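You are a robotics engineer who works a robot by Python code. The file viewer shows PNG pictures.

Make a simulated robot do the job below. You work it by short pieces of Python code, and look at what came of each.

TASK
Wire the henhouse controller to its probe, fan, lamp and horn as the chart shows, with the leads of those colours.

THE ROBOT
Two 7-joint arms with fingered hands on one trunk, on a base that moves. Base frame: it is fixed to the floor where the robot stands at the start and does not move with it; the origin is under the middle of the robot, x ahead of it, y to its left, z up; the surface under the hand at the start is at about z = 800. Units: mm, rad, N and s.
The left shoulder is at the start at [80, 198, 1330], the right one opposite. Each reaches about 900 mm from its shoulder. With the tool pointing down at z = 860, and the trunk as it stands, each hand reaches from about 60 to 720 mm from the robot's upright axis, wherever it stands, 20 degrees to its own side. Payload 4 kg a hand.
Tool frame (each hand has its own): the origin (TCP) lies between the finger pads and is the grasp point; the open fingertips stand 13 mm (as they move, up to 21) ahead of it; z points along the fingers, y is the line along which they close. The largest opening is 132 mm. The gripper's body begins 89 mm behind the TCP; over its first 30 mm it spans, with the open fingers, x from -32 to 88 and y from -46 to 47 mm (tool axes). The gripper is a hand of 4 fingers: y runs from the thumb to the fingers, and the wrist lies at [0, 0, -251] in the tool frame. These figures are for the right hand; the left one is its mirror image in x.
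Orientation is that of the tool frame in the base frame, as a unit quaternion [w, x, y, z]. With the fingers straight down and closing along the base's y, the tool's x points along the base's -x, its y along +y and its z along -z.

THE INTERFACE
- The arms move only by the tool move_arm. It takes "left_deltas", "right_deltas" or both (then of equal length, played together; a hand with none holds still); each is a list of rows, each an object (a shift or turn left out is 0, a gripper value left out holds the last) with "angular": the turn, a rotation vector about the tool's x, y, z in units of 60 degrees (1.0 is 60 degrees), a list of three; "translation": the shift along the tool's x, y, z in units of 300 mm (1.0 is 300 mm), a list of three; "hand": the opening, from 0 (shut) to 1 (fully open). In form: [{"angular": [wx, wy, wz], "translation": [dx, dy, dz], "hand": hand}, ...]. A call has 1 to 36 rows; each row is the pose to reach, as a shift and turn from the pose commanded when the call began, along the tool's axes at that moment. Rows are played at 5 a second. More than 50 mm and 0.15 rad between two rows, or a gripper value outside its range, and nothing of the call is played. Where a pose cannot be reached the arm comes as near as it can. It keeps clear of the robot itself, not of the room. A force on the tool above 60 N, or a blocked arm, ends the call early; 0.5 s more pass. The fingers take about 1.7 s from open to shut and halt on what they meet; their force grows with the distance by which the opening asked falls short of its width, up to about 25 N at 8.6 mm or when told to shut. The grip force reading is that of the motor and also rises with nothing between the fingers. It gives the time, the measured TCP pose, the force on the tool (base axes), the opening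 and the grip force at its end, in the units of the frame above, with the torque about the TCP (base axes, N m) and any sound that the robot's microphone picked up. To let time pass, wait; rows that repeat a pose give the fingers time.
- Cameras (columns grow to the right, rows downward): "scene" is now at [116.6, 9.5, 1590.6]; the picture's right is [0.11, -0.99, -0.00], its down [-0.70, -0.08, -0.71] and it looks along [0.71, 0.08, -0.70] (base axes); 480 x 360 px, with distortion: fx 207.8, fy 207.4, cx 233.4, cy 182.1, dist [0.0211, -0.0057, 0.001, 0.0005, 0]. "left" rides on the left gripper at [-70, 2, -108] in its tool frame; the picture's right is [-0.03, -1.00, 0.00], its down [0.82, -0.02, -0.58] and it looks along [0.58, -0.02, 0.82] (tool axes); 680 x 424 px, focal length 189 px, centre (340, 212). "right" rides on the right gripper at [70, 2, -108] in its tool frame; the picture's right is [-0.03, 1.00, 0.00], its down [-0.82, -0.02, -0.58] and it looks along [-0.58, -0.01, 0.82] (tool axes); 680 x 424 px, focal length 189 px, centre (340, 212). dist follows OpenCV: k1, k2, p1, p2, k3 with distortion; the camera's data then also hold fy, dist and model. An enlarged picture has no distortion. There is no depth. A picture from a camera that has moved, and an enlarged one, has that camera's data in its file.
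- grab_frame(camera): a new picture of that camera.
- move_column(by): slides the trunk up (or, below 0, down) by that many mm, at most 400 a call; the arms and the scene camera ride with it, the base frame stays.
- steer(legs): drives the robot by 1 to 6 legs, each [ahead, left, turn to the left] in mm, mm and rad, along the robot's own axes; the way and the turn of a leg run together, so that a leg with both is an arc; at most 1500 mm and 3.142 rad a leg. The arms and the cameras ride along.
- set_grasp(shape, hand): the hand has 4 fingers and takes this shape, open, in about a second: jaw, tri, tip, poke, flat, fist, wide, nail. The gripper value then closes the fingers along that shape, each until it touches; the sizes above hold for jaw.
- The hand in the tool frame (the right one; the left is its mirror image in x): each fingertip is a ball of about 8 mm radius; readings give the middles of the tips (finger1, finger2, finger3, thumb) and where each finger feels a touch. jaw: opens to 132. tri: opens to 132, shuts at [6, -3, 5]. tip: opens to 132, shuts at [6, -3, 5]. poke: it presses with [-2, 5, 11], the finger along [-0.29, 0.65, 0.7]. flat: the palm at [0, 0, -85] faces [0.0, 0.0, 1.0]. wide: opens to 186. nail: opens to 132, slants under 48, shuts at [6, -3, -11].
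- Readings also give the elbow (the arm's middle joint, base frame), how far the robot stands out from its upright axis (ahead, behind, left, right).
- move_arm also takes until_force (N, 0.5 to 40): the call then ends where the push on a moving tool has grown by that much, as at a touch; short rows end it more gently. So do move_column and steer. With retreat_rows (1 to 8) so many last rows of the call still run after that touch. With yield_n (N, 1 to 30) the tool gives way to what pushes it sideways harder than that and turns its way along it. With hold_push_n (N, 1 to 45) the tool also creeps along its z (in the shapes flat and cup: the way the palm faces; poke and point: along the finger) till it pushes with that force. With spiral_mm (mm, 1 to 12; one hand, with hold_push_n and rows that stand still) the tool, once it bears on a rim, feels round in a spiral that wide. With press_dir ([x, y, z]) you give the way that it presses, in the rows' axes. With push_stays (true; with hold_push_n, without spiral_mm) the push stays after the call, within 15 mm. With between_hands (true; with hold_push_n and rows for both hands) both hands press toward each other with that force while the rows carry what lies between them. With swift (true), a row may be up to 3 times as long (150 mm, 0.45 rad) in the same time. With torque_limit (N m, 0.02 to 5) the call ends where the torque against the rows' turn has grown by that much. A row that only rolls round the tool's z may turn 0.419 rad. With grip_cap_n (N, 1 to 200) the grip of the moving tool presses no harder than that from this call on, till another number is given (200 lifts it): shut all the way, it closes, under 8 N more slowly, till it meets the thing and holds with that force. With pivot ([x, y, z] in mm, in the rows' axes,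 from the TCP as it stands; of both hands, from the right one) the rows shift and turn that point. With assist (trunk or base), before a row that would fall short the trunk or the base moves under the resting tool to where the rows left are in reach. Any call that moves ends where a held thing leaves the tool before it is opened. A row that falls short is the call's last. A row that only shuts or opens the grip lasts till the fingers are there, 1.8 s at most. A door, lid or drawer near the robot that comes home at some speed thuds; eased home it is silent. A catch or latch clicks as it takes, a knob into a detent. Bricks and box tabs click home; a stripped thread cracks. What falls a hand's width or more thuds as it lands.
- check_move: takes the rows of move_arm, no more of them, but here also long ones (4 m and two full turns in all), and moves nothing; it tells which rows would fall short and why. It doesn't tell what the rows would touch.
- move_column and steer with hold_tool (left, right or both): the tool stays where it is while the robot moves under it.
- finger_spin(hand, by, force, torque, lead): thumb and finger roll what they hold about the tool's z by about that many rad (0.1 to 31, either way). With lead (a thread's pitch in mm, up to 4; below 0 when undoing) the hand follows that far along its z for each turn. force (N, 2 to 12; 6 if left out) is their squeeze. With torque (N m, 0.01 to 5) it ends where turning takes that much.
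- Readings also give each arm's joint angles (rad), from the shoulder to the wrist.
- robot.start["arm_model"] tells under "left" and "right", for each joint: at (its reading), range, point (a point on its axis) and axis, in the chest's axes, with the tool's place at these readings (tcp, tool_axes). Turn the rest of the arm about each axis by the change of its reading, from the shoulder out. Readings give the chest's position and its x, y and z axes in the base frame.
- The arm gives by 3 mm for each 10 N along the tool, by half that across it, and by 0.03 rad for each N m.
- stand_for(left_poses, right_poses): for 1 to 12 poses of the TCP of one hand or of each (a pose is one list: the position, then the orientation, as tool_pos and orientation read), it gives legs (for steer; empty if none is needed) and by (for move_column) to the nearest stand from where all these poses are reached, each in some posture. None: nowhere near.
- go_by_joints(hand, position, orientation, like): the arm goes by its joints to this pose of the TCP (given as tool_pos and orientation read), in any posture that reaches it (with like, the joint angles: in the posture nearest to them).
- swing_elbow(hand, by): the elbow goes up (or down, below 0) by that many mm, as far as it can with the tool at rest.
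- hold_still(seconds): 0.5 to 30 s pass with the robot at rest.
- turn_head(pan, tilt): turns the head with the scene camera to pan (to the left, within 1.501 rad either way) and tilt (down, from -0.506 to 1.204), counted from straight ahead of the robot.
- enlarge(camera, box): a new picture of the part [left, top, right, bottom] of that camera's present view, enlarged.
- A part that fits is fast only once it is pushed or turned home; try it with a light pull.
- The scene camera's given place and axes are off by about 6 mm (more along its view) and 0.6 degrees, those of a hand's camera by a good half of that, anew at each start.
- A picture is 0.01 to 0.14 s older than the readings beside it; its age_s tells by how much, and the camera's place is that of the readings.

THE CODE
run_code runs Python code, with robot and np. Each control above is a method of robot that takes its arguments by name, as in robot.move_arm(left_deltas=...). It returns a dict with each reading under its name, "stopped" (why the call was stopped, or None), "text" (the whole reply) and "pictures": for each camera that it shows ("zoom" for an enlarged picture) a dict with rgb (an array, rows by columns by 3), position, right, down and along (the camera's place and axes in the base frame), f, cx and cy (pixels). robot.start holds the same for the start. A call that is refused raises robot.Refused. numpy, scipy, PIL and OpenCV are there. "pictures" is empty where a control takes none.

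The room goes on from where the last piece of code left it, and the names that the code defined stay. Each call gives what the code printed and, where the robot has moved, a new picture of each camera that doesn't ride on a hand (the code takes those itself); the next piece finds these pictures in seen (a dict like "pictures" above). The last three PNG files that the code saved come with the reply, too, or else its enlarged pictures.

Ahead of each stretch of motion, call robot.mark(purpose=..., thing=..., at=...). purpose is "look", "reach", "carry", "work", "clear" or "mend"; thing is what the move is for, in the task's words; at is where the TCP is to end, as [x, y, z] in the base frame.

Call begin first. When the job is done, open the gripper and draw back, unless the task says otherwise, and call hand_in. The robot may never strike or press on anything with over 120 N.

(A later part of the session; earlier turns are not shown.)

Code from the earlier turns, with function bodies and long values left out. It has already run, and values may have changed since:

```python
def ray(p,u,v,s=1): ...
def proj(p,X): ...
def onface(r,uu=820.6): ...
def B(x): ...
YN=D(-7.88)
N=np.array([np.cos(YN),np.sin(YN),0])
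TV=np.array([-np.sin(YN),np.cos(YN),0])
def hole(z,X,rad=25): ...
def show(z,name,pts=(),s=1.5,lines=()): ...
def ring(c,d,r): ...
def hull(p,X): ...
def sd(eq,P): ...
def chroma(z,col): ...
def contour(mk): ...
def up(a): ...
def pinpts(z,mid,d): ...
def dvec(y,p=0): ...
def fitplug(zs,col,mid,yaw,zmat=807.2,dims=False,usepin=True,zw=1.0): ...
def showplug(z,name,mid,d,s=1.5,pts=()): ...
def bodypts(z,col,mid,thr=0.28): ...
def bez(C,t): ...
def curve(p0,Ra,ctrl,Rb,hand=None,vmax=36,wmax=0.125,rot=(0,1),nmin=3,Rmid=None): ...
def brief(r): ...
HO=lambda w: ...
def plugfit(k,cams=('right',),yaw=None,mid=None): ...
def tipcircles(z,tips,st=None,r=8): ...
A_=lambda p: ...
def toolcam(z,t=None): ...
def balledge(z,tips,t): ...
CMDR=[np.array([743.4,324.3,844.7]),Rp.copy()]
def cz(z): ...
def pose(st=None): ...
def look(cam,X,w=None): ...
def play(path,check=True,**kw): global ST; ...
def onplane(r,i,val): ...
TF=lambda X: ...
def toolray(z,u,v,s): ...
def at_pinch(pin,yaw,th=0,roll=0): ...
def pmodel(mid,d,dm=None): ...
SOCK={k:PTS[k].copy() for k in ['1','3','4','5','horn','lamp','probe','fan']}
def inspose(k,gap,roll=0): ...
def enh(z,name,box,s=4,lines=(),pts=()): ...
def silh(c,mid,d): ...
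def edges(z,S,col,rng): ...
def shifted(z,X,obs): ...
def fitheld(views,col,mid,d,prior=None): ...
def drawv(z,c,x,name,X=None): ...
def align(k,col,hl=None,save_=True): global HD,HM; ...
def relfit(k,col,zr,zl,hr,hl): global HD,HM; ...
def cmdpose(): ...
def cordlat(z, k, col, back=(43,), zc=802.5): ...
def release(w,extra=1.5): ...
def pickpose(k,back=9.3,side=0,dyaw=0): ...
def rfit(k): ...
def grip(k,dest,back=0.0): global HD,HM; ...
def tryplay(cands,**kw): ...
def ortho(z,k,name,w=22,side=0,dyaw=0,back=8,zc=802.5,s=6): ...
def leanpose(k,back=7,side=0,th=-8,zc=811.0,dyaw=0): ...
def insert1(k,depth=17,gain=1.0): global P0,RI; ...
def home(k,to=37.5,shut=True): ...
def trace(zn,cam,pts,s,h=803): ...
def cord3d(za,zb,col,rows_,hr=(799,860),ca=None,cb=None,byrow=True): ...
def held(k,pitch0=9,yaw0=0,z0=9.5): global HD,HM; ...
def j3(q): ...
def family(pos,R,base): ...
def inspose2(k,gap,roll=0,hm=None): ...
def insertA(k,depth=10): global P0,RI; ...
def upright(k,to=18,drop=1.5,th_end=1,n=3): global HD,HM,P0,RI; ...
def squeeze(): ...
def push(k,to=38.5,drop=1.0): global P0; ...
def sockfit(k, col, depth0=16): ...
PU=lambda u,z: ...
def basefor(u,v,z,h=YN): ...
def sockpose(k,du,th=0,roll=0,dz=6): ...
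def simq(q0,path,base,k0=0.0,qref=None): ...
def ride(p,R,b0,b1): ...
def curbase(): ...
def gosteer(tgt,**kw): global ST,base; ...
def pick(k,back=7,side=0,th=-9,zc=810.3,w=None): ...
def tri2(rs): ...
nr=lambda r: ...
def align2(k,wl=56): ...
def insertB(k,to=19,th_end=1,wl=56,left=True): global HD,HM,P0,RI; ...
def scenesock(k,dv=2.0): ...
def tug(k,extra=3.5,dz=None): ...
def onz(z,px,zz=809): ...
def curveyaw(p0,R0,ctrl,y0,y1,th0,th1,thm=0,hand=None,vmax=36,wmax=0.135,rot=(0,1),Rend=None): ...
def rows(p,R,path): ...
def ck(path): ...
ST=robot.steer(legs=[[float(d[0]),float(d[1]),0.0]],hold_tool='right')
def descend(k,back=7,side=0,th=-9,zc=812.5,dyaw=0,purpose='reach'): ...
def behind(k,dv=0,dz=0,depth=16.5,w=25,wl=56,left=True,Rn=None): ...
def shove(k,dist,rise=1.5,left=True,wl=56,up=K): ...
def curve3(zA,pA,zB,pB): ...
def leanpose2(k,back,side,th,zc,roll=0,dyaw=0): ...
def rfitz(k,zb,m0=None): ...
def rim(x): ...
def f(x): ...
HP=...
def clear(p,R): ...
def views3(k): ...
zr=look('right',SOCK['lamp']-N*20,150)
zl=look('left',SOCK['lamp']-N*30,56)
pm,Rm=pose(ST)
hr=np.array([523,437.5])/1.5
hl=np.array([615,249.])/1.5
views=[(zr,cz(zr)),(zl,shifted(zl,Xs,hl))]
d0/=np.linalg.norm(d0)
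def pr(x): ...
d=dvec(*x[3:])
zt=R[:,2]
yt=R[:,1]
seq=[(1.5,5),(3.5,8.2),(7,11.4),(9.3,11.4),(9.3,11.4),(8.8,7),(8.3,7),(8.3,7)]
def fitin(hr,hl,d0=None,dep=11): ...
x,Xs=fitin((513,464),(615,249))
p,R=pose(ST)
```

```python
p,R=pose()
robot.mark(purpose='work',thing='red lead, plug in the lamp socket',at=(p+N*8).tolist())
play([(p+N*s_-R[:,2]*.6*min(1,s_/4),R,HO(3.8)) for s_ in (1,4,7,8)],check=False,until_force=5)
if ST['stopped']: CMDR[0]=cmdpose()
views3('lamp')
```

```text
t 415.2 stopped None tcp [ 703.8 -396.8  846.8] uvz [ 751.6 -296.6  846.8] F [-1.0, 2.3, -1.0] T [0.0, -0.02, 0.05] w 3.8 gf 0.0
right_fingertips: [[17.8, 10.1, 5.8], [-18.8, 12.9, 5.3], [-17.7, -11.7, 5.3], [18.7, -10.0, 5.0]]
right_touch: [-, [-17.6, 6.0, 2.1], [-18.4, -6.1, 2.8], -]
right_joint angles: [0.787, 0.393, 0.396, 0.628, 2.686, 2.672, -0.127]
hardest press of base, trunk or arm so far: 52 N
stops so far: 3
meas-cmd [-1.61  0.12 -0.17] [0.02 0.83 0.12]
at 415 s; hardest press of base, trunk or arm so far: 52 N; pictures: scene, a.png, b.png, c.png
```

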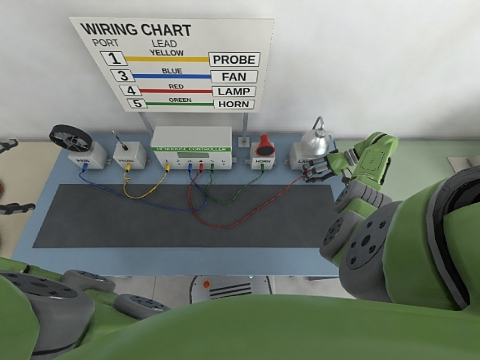

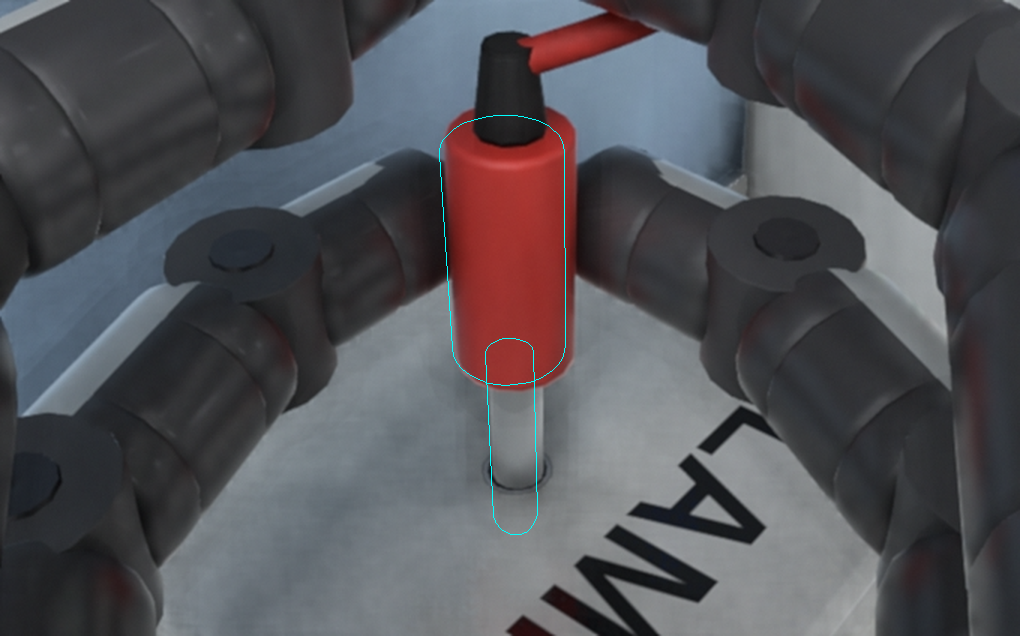

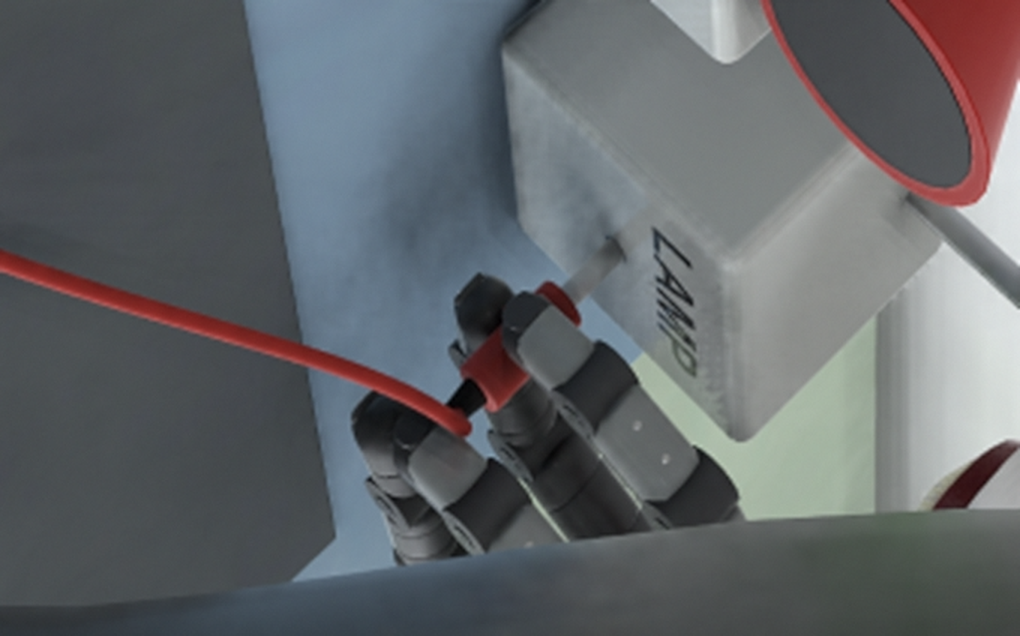

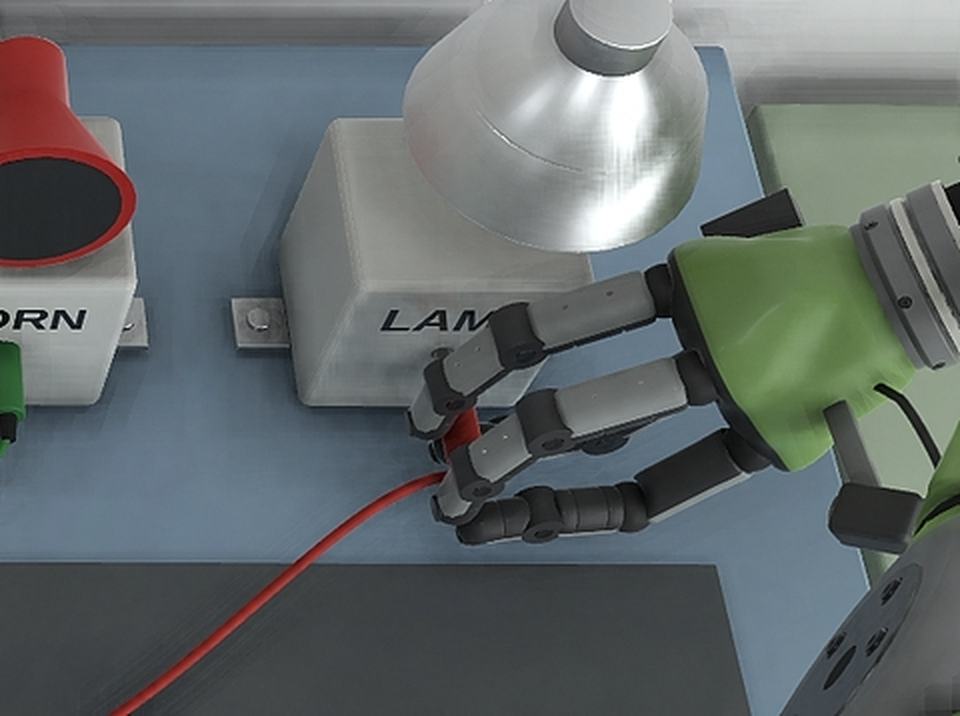

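```python
p,R=pose();zs=R[:,2]-N*(R[:,2]@N);zs/=np.linalg.norm(zs)
robot.mark(purpose='mend',thing='red lead, plug in the lamp socket',at=(p-zs*3.7).tolist())
play([(p-zs*a,R,HO(w)) for a,w in [(1.2,10.5),(3.7,10.5),(3.7,10.5),(3.7,6.5),(3.7,6.5)]],check=False)
views3('lamp')
```

```text
t 417.0 stopped None tcp [ 705.1 -399.9  849.2] uvz [ 753.3 -299.5  849.2] F [0.4, 0.7, 0.5] T [-0.02, -0.02, 0.03] w 6.9 gf 0.2
right_mean force: [-0.22, 0.92, -0.89]
right_fingertips: [[17.8, 10.1, 5.8], [-18.9, 13.9, 5.7], [-17.7, -13.9, 6.2], [18.2, -12.5, 4.4]]
right_touch: [-, [-17.9, 6.1, 4.5], [-19.2, -7.6, 5.6], -]
right_joint angles: [0.792, 0.396, 0.403, 0.623, 2.677, 2.683, -0.138]
hardest press of base, trunk or arm so far: 52 N
stops so far: 3
meas-cmd [ 0.08 -0.17 -0.15] [0.02 0.68 0.17]
at 417 s; hardest press of base, trunk or arm so far: 52 N; pictures: scene, a.png, b.png, c.png
```

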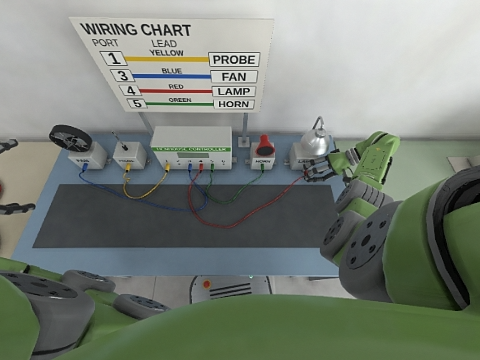

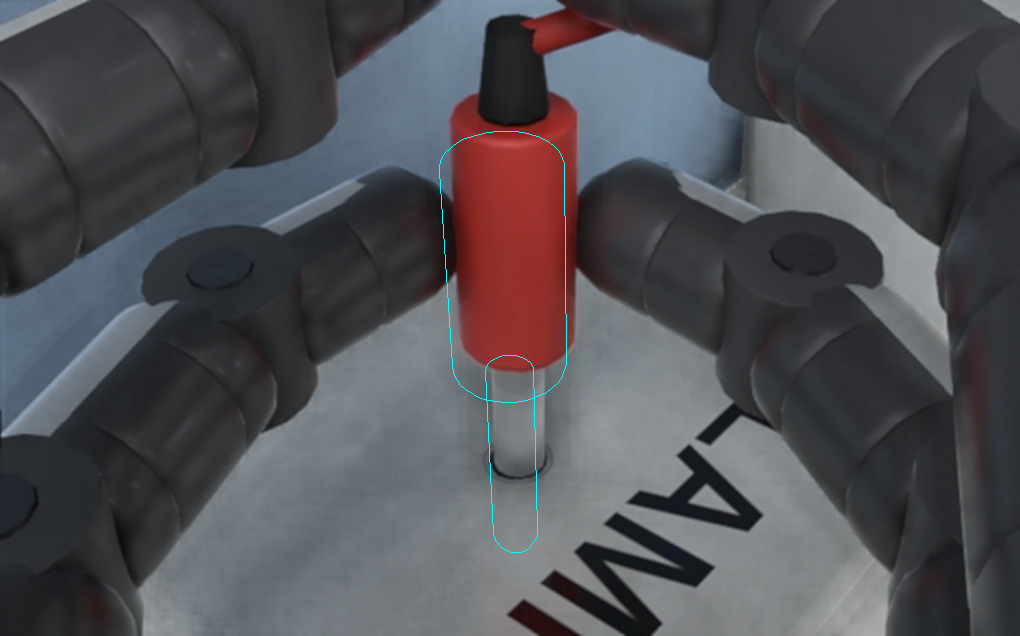

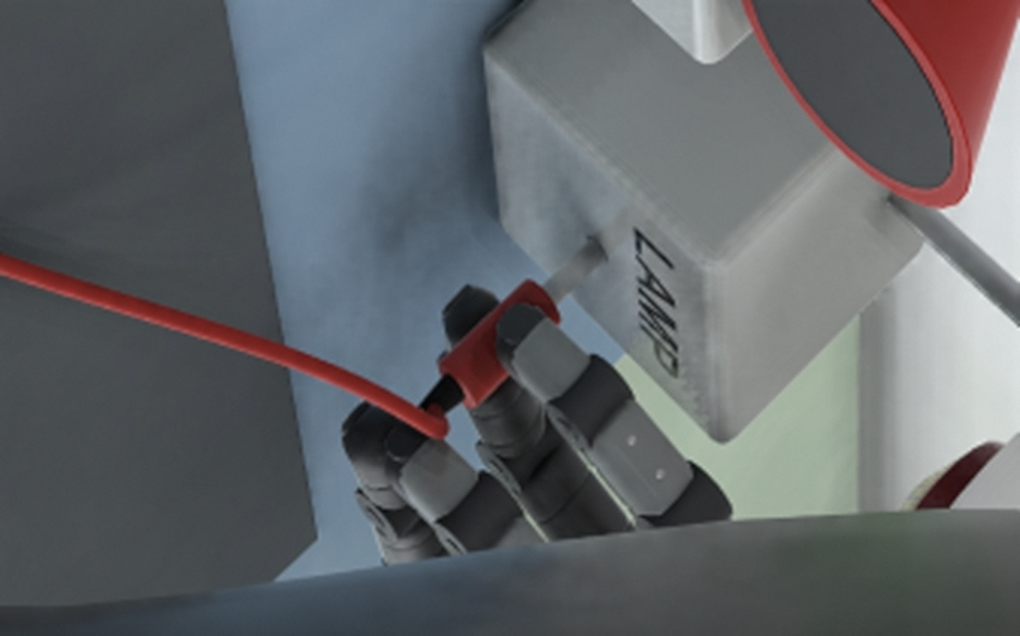

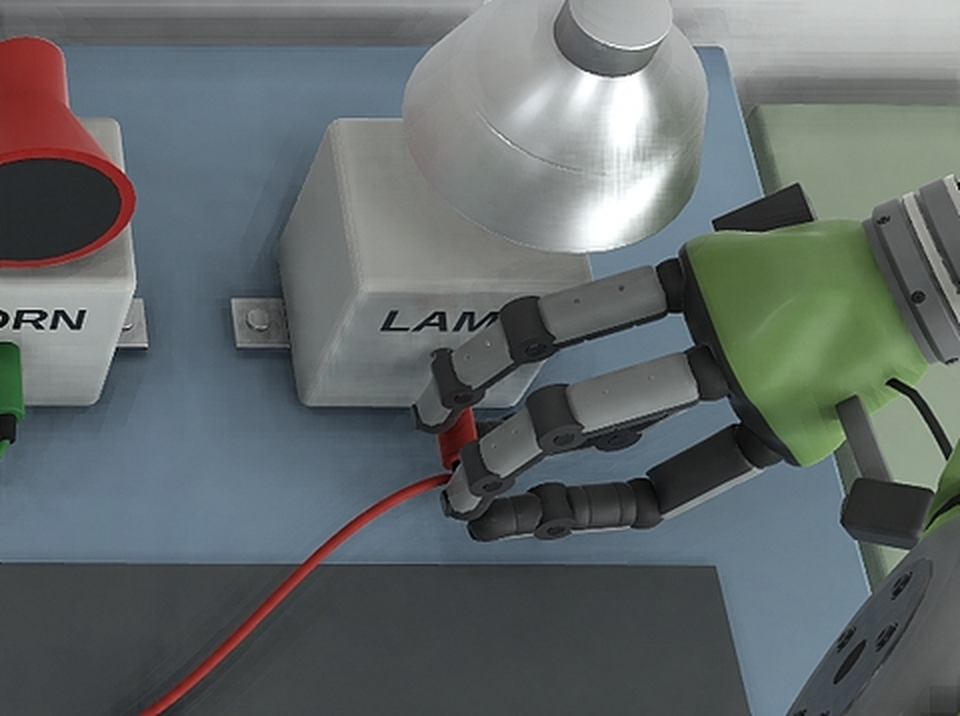

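```python
p,R=pose()
robot.mark(purpose='work',thing='red lead, plug in the lamp socket',at=(p+N*7.5).tolist())
play([(p+N*s_-zs*.4*min(1,s_/4),R,HO(3.3)) for s_ in (1.5,4.5,7.5)],check=False,until_force=5)
if ST['stopped']: CMDR[0]=cmdpose()
views3('lamp')
```

```text
t 418.4 stopped stopped in row 3 (right hand): the force on the tool changed by as much as was asked; the commanded pose now lies on the row's line, as far along as the tool got tcp [ 711.6 -400.7  848.9] uvz [ 759.8 -299.4  848.9] F [-2.0, 0.2, -0.5] T [-0.01, -0.02, 0.02] w 4.0 gf 0.0
right_fingertips: [[17.8, 10.1, 5.8], [-17.7, 13.8, 7.1], [-17.9, -12.2, 5.9], [17.9, -9.8, 4.5]]
right_touch: [-, [-17.9, 9.2, 4.2], [-18.8, -5.8, 5.7], -]
right_joint angles: [0.784, 0.431, 0.368, 0.614, 2.702, 2.655, -0.113]
hardest press of base, trunk or arm so far: 52 N
stops so far: 3
stopped in row 3 (right hand): the force on the tool changed by as much as was asked; the commanded pose now lies on the row's line, as far along as the tool got
meas-cmd [-0.81  0.36 -0.71] [0.01 0.57 0.12]
at 418 s; hardest press of base, trunk or arm so far: 52 N; pictures: scene, a.png, b.png, c.png
```

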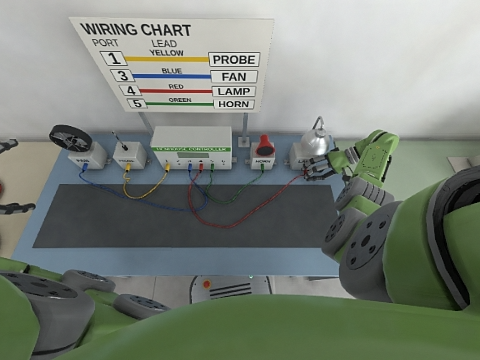

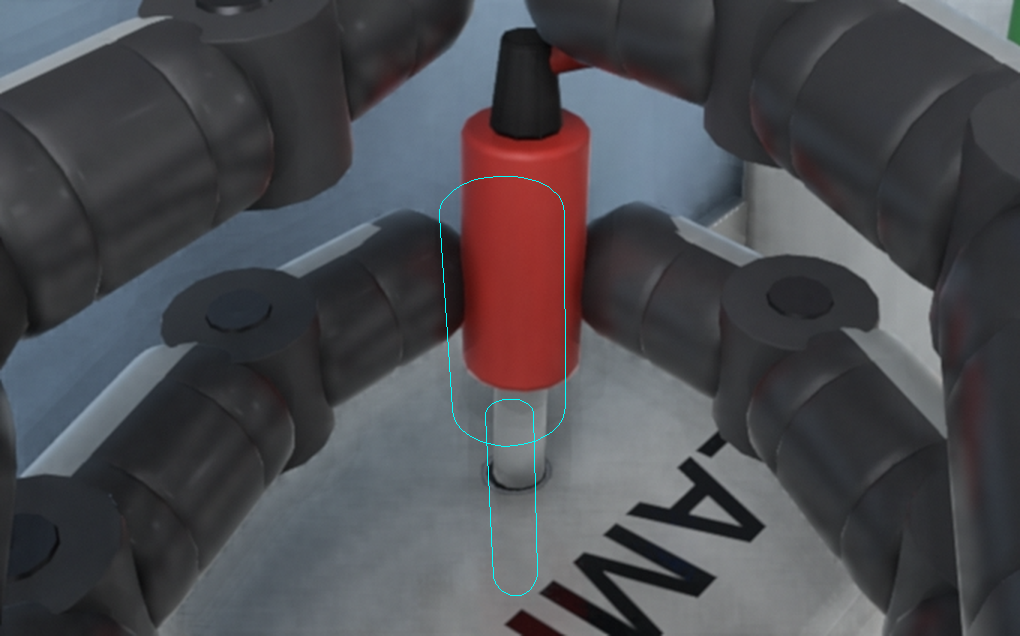

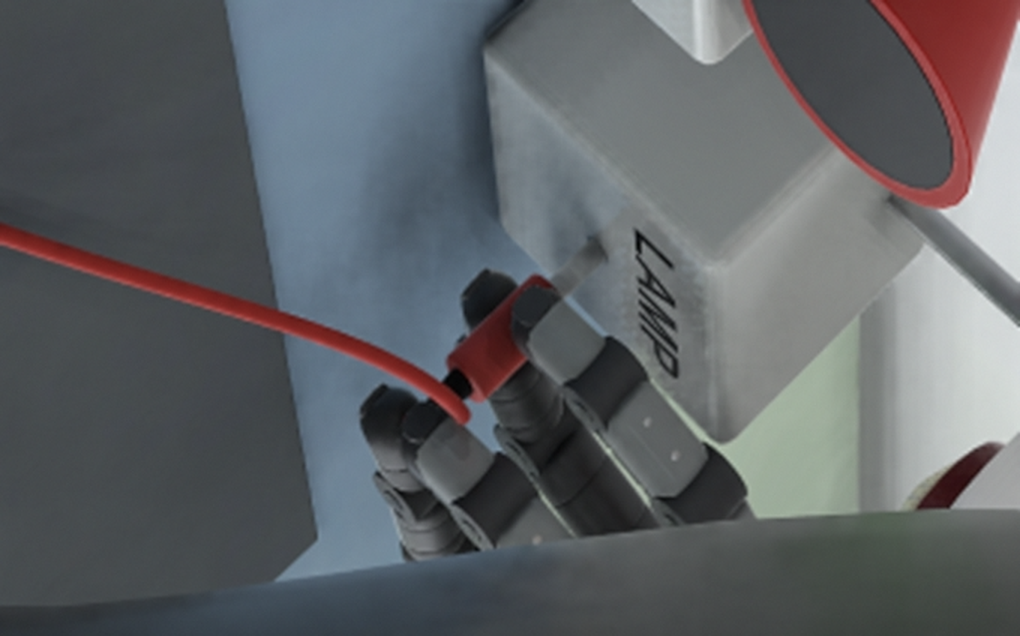

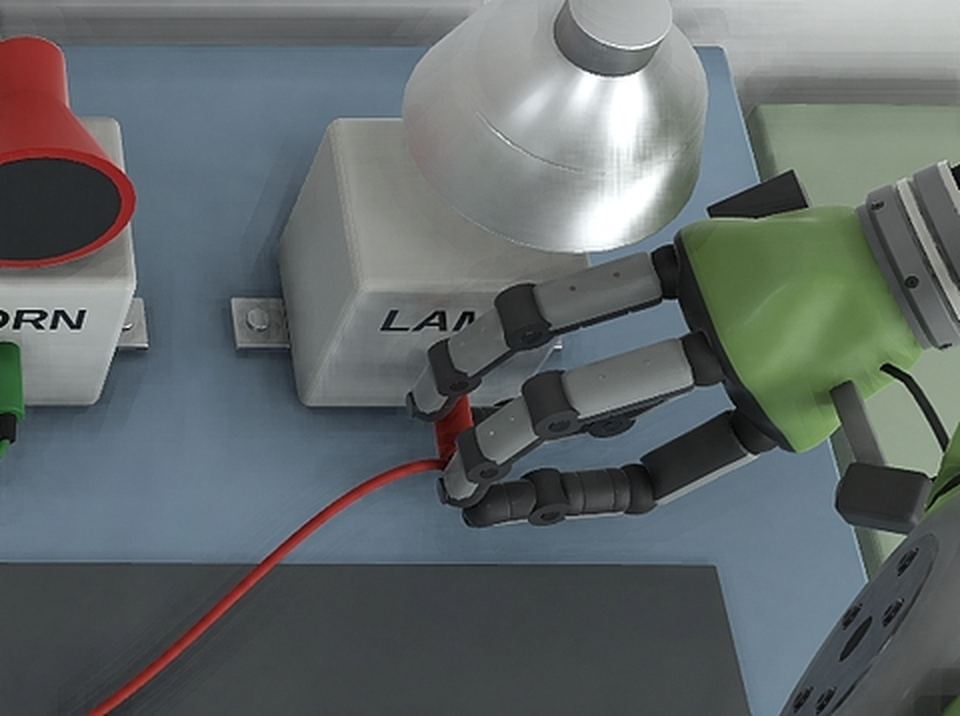

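```python
x,Xs=fitin((517,469),(597,249))
p,R=pose(ST)
for adv in (0,6):
    P=p+N*adv+HP@R.T-SOCK['lamp'];m=(abs(P@TV)<58)&(P[:,2]<45)
    print(adv,clear(p+N*adv,R),'nearest to face',(P[m]@N).max(),HP[m][np.argmax(P[m]@N)])
z=look('right',SOCK['lamp']-N*5,60);show(z,'c.png')
print(CMDR[0],p,R.T@(CMDR[0]-p))
```

```text
Xs [ 802.4 -295.   845.9]
fit med 0.59 [125, 65]
depth 12.979283168246313 yaw -0.43771580979959374 pitch -1.7503893584797505 mid tool [-11.17   1.65   3.7 ] dir tool [-1.   -0.03 -0.08] N tool [-1.   -0.   -0.09] sock tool [-42.88   0.37   1.38]
0 (15, 11, 832) nearest to face -9.313653676094875 [-28.   0. -60.]
6 (14, 10, 832) nearest to face -3.31365367609484 [-28.   0. -60.]
[ 710.84 -400.52  849.87] [ 711.6 -400.7  848.9] [ 0.83  0.79 -0.5 ]
at 418 s; hardest press of base, trunk or arm so far: 52 N; pictures: a.png, b.png, c.png
```

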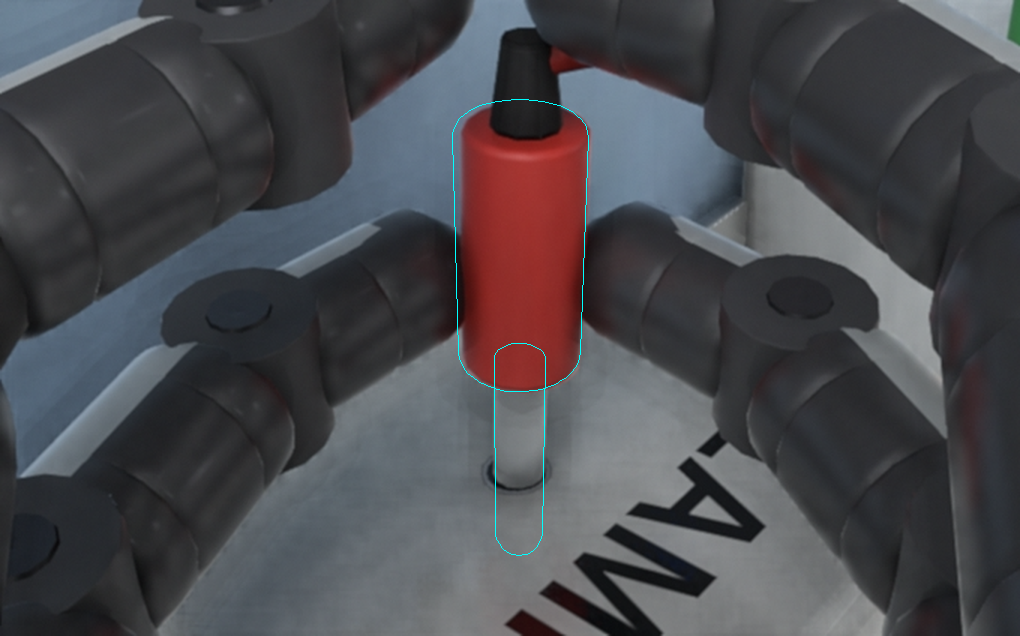

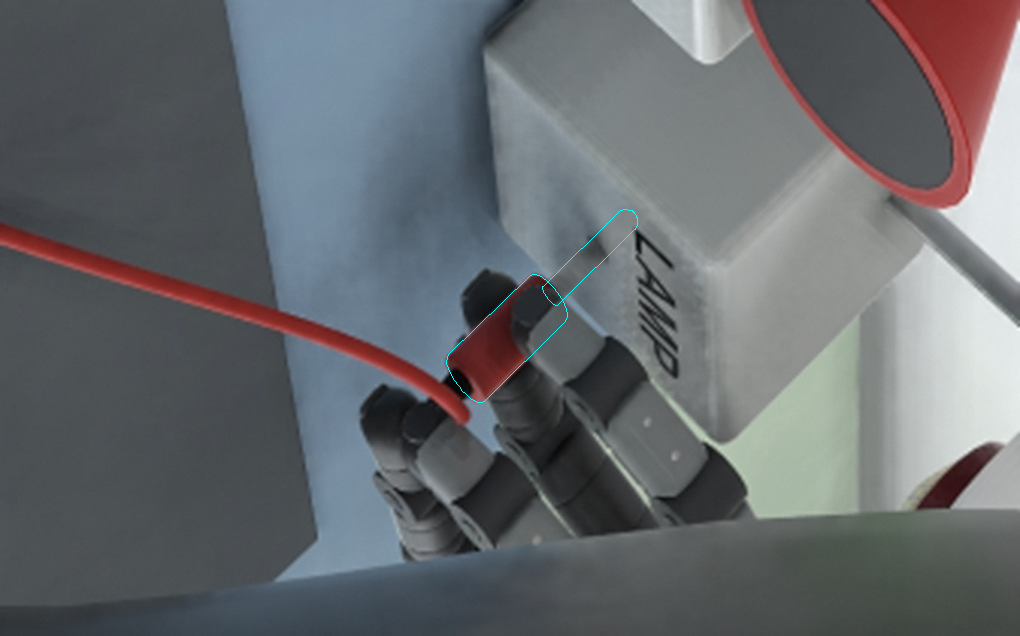

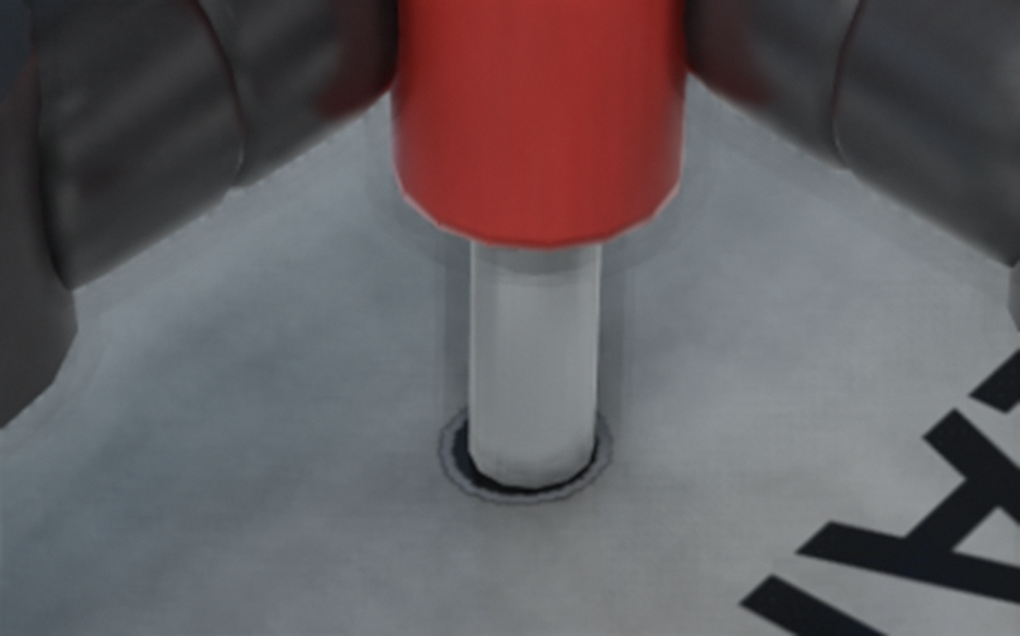

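```python
p,R=pose()
robot.mark(purpose='work',thing='red lead, plug in the lamp socket',at=(p+N*6).tolist())
play([(p-zs*.3,R,0.0)]*3,check=False,grip_cap_n=200)
print('F tool',R.T@np.array(ST['right_ft_force']))
views3('lamp')
```

```text
t 419.5 stopped None tcp [ 711.7 -399.1  850. ] uvz [ 759.7 -297.8  850. ] F [-2.5, 0.7, -0.6] T [-0.03, 0.07, 0.02] w 0.0 gf 24.7
right_mean force: [-2.83, 0.29, -0.05]
right_fingertips: [[18.4, 5.9, 6.3], [-17.6, 11.1, 6.5], [-17.9, -12.2, 5.9], [18.4, -1.8, 5.1]]
right_touch: [-, [-18.6, 6.8, 4.5], [-17.3, -8.0, 6.0], -]
right_joint angles: [0.784, 0.431, 0.37, 0.613, 2.698, 2.658, -0.113]
hardest press of base, trunk or arm so far: 52 N
stops so far: 3
meas-cmd [ 0.9   1.65 -0.06] [0.02 0.63 0.27]
F tool [ 2.51 -0.22  0.86]
at 424 s; hardest press of base, trunk or arm so far: 52 N; pictures: scene, a.png, b.png, c.png
```

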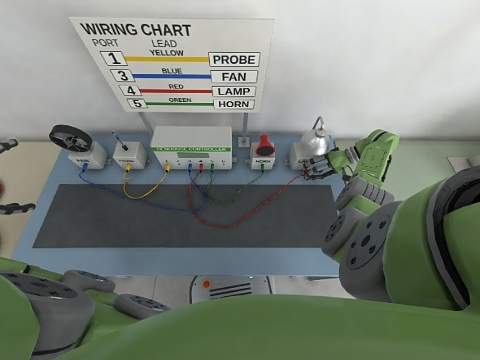

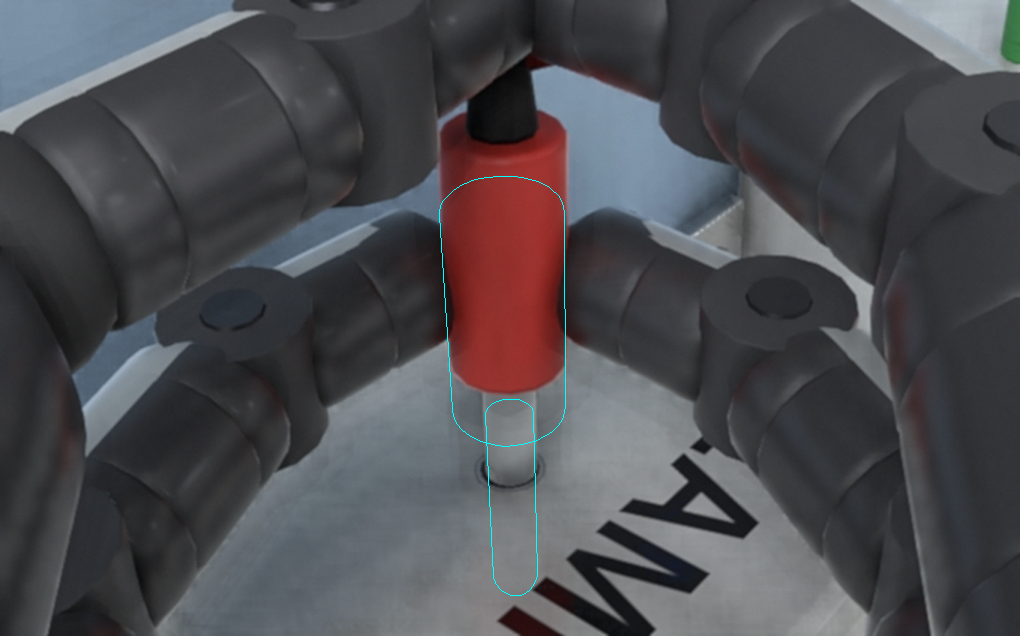

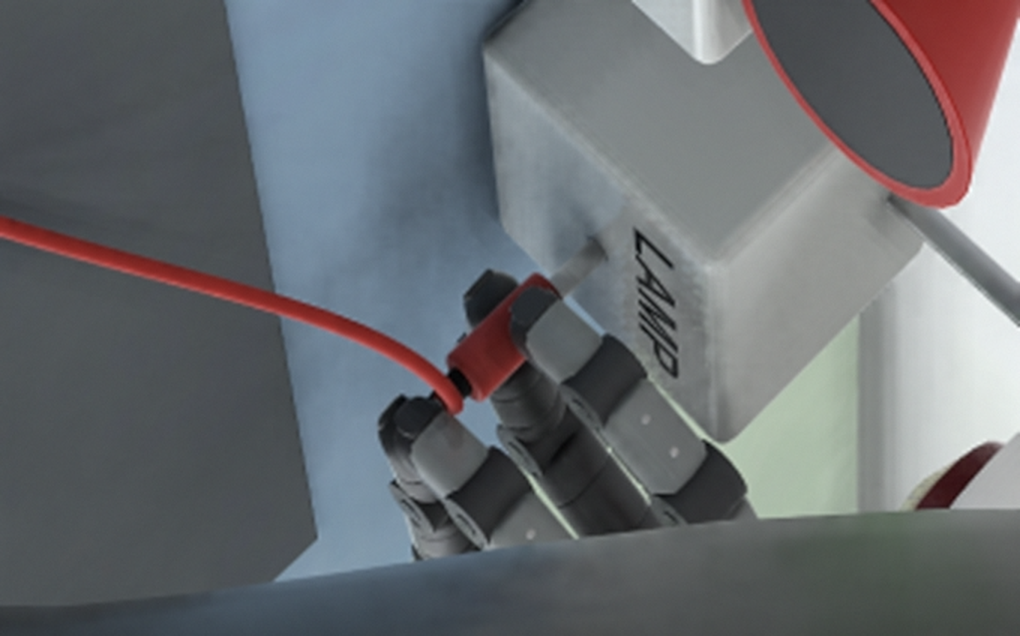

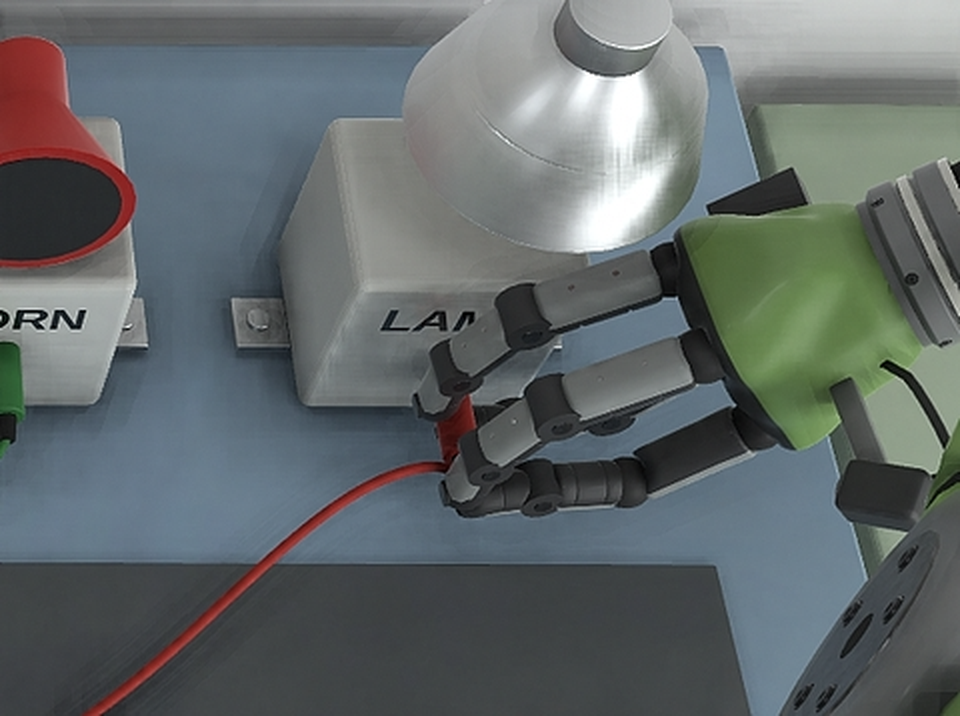

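```python
p,R=pose();m0=np.array(ST['right_tool_pos'])
play([(p+N*s_,R,None) for s_ in (3.5,7,7)],check=False,until_force=16)
if ST['stopped']: CMDR[0]=cmdpose()
print('F tool',R.T@np.array(ST['right_ft_force']),'moved',(np.array(ST['right_tool_pos'])-m0)@N)
views3('lamp')
```

```text
t 427.7 stopped None tcp [ 716.4 -400.5  849.7] uvz [ 764.5 -298.5  849.7] F [-5.1, 2.7, -0.6] T [0.0, 0.07, 0.07] w 0.0 gf 24.9
right_fingertips: [[18.4, 5.9, 6.3], [-17.6, 11.1, 6.5], [-17.9, -12.2, 5.9], [18.4, -1.8, 5.1]]
right_touch: [-, [-18.1, 5.9, 4.7], [-18.4, -8.0, 6.0], -]
right_joint angles: [0.777, 0.473, 0.332, 0.597, 2.721, 2.63, -0.093]
hardest press of base, trunk or arm so far: 52 N
stops so far: 3
meas-cmd [-1.34  1.21 -0.36] [-0.13  0.89  0.27]
F tool [5.25 0.84 2.33] moved 4.847557984919511
at 432 s; hardest press of base, trunk or arm so far: 52 N; pictures: scene, a.png, b.png, c.png
```

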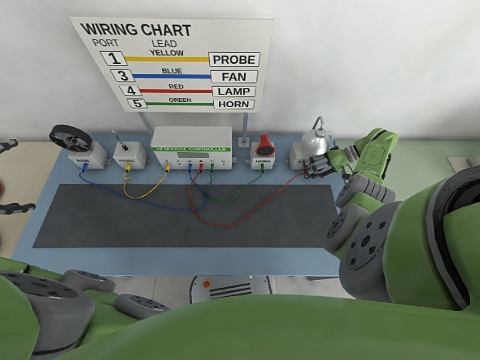

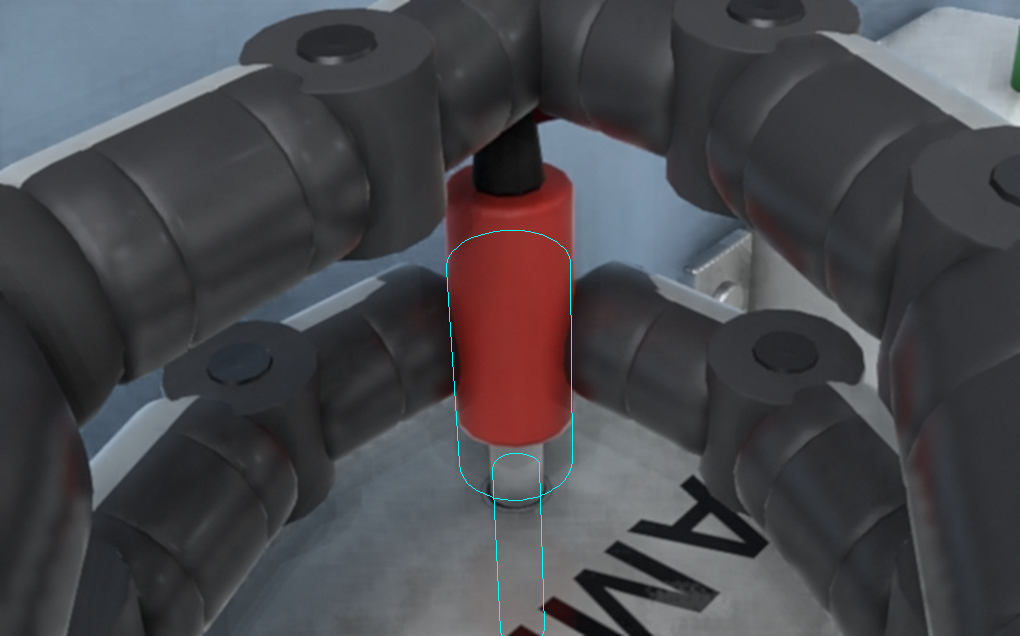

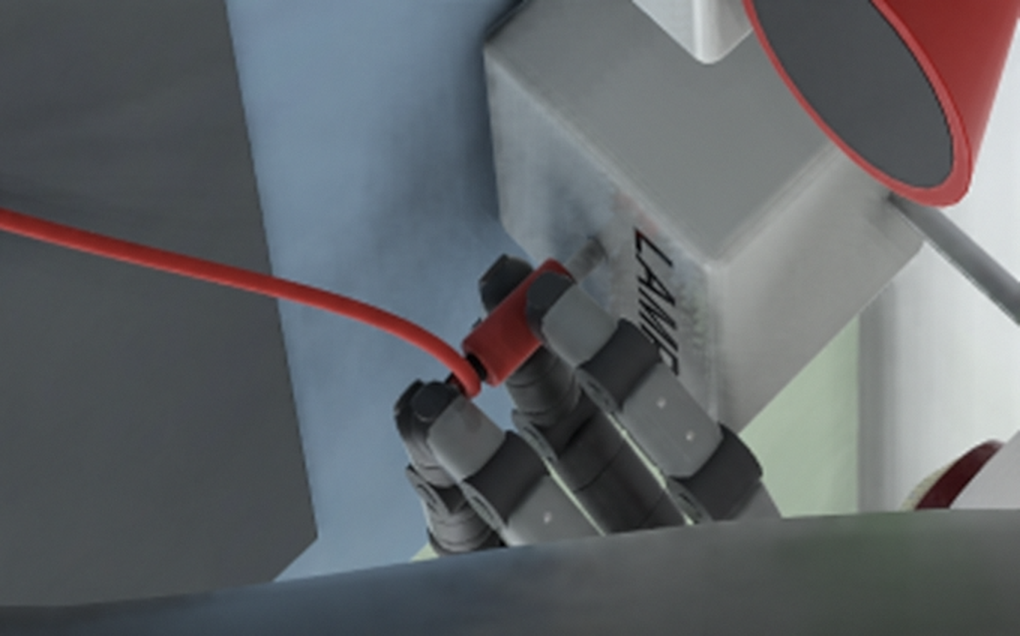

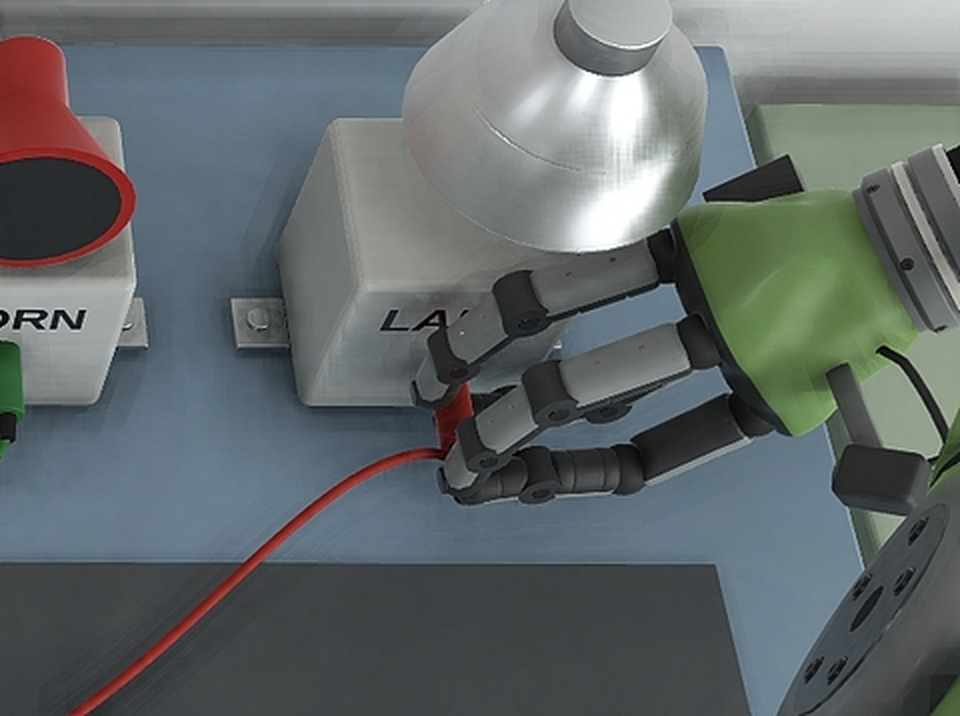

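```python
p,R=pose();q=p-N*18+zs*.6
robot.mark(purpose='reach',thing='red lead, plug in the lamp socket',at=q.tolist())
play([(p-N*1,R,HO(24)),(p-N*1.5,R,HO(24)),(p+(q-p)*.55,R,HO(24)),(q,R,HO(24)),(q,R,HO(14))],check=False)
print('F tool',R.T@np.array(ST['right_ft_force']))
views3('lamp')
```

```text
t 434.7 stopped None tcp [ 700.7 -398.5  851.5] uvz [ 748.7 -298.7  851.5] F [-0.2, -1.0, 0.3] T [-0.02, 0.05, -0.03] w 14.7 gf 0.0
right_fingertips: [[17.7, 15.4, 5.6], [-18.2, 15.0, 4.8], [-18.0, -14.9, 5.1], [19.0, -14.9, 5.7]]
right_touch: [-, -, [-19.2, -8.0, 5.5], -]
right_joint angles: [0.798, 0.363, 0.438, 0.632, 2.649, 2.714, -0.162]
hardest press of base, trunk or arm so far: 52 N
stops so far: 3
meas-cmd [0.73 0.29 1.83] [0.11 0.52 0.23]
F tool [ 0.14 -0.42 -0.96]
at 435 s; hardest press of base, trunk or arm so far: 52 N; pictures: scene, a.png, b.png, c.png
```

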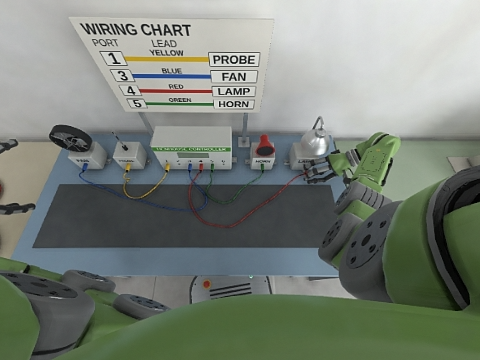

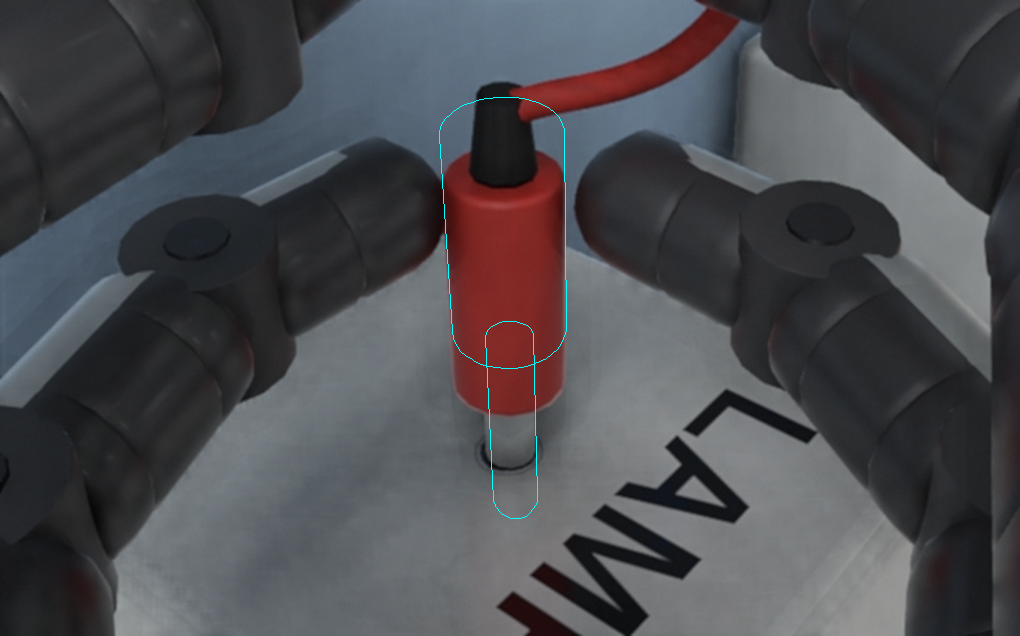

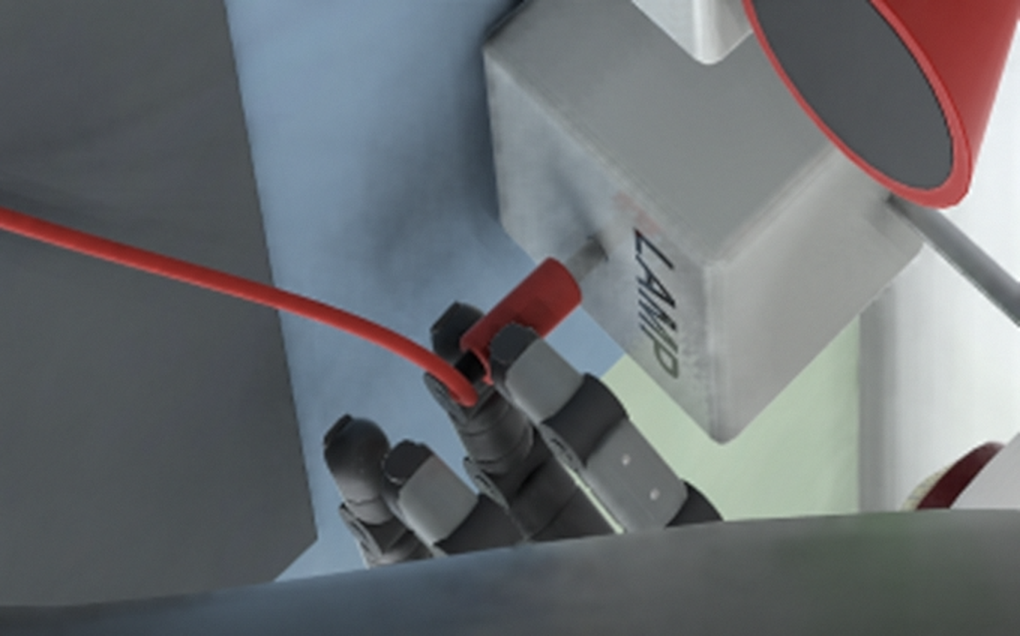

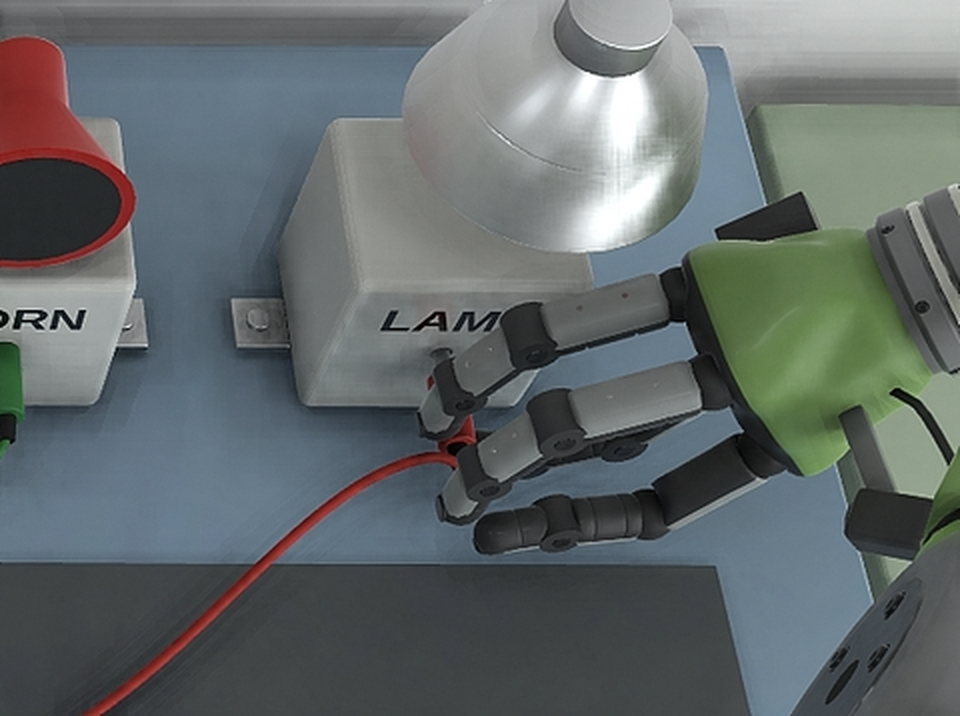

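```python
p,R=pose();q=p+zs*.8+N*.5
robot.mark(purpose='work',thing='red lead, plug in the lamp socket',at=(q+N*13).tolist())
play([(q,R,0.0)]*3,check=False)
print('F tool',R.T@np.array(ST['right_ft_force']))
views3('lamp')
```

```text
t 435.8 stopped None tcp [ 699.4 -397.1  849.6] uvz [ 747.2 -297.5  849.6] F [-0.4, -0.2, -0.5] T [-0.01, 0.01, 0.0] w 3.9 gf 25.0
right_mean force: [-0.01, -0.59, 0.43]
right_fingertips: [[17.8, 4.9, 3.5], [-18.3, 10.1, 3.8], [-18.2, -14.6, 5.4], [18.8, -4.1, 4.3]]
right_touch: [-, [-17.9, 5.2, 4.6], [-17.8, -8.8, 3.7], -]
right_joint angles: [0.796, 0.361, 0.435, 0.634, 2.653, 2.71, -0.159]
hardest press of base, trunk or arm so far: 52 N
stops so far: 3
meas-cmd [-1.15  1.15  0.44] [0.11 0.52 0.23]
F tool [ 0.36 -0.54  0.16]
at 436 s; hardest press of base, trunk or arm so far: 52 N; pictures: scene, a.png, b.png, c.png
```

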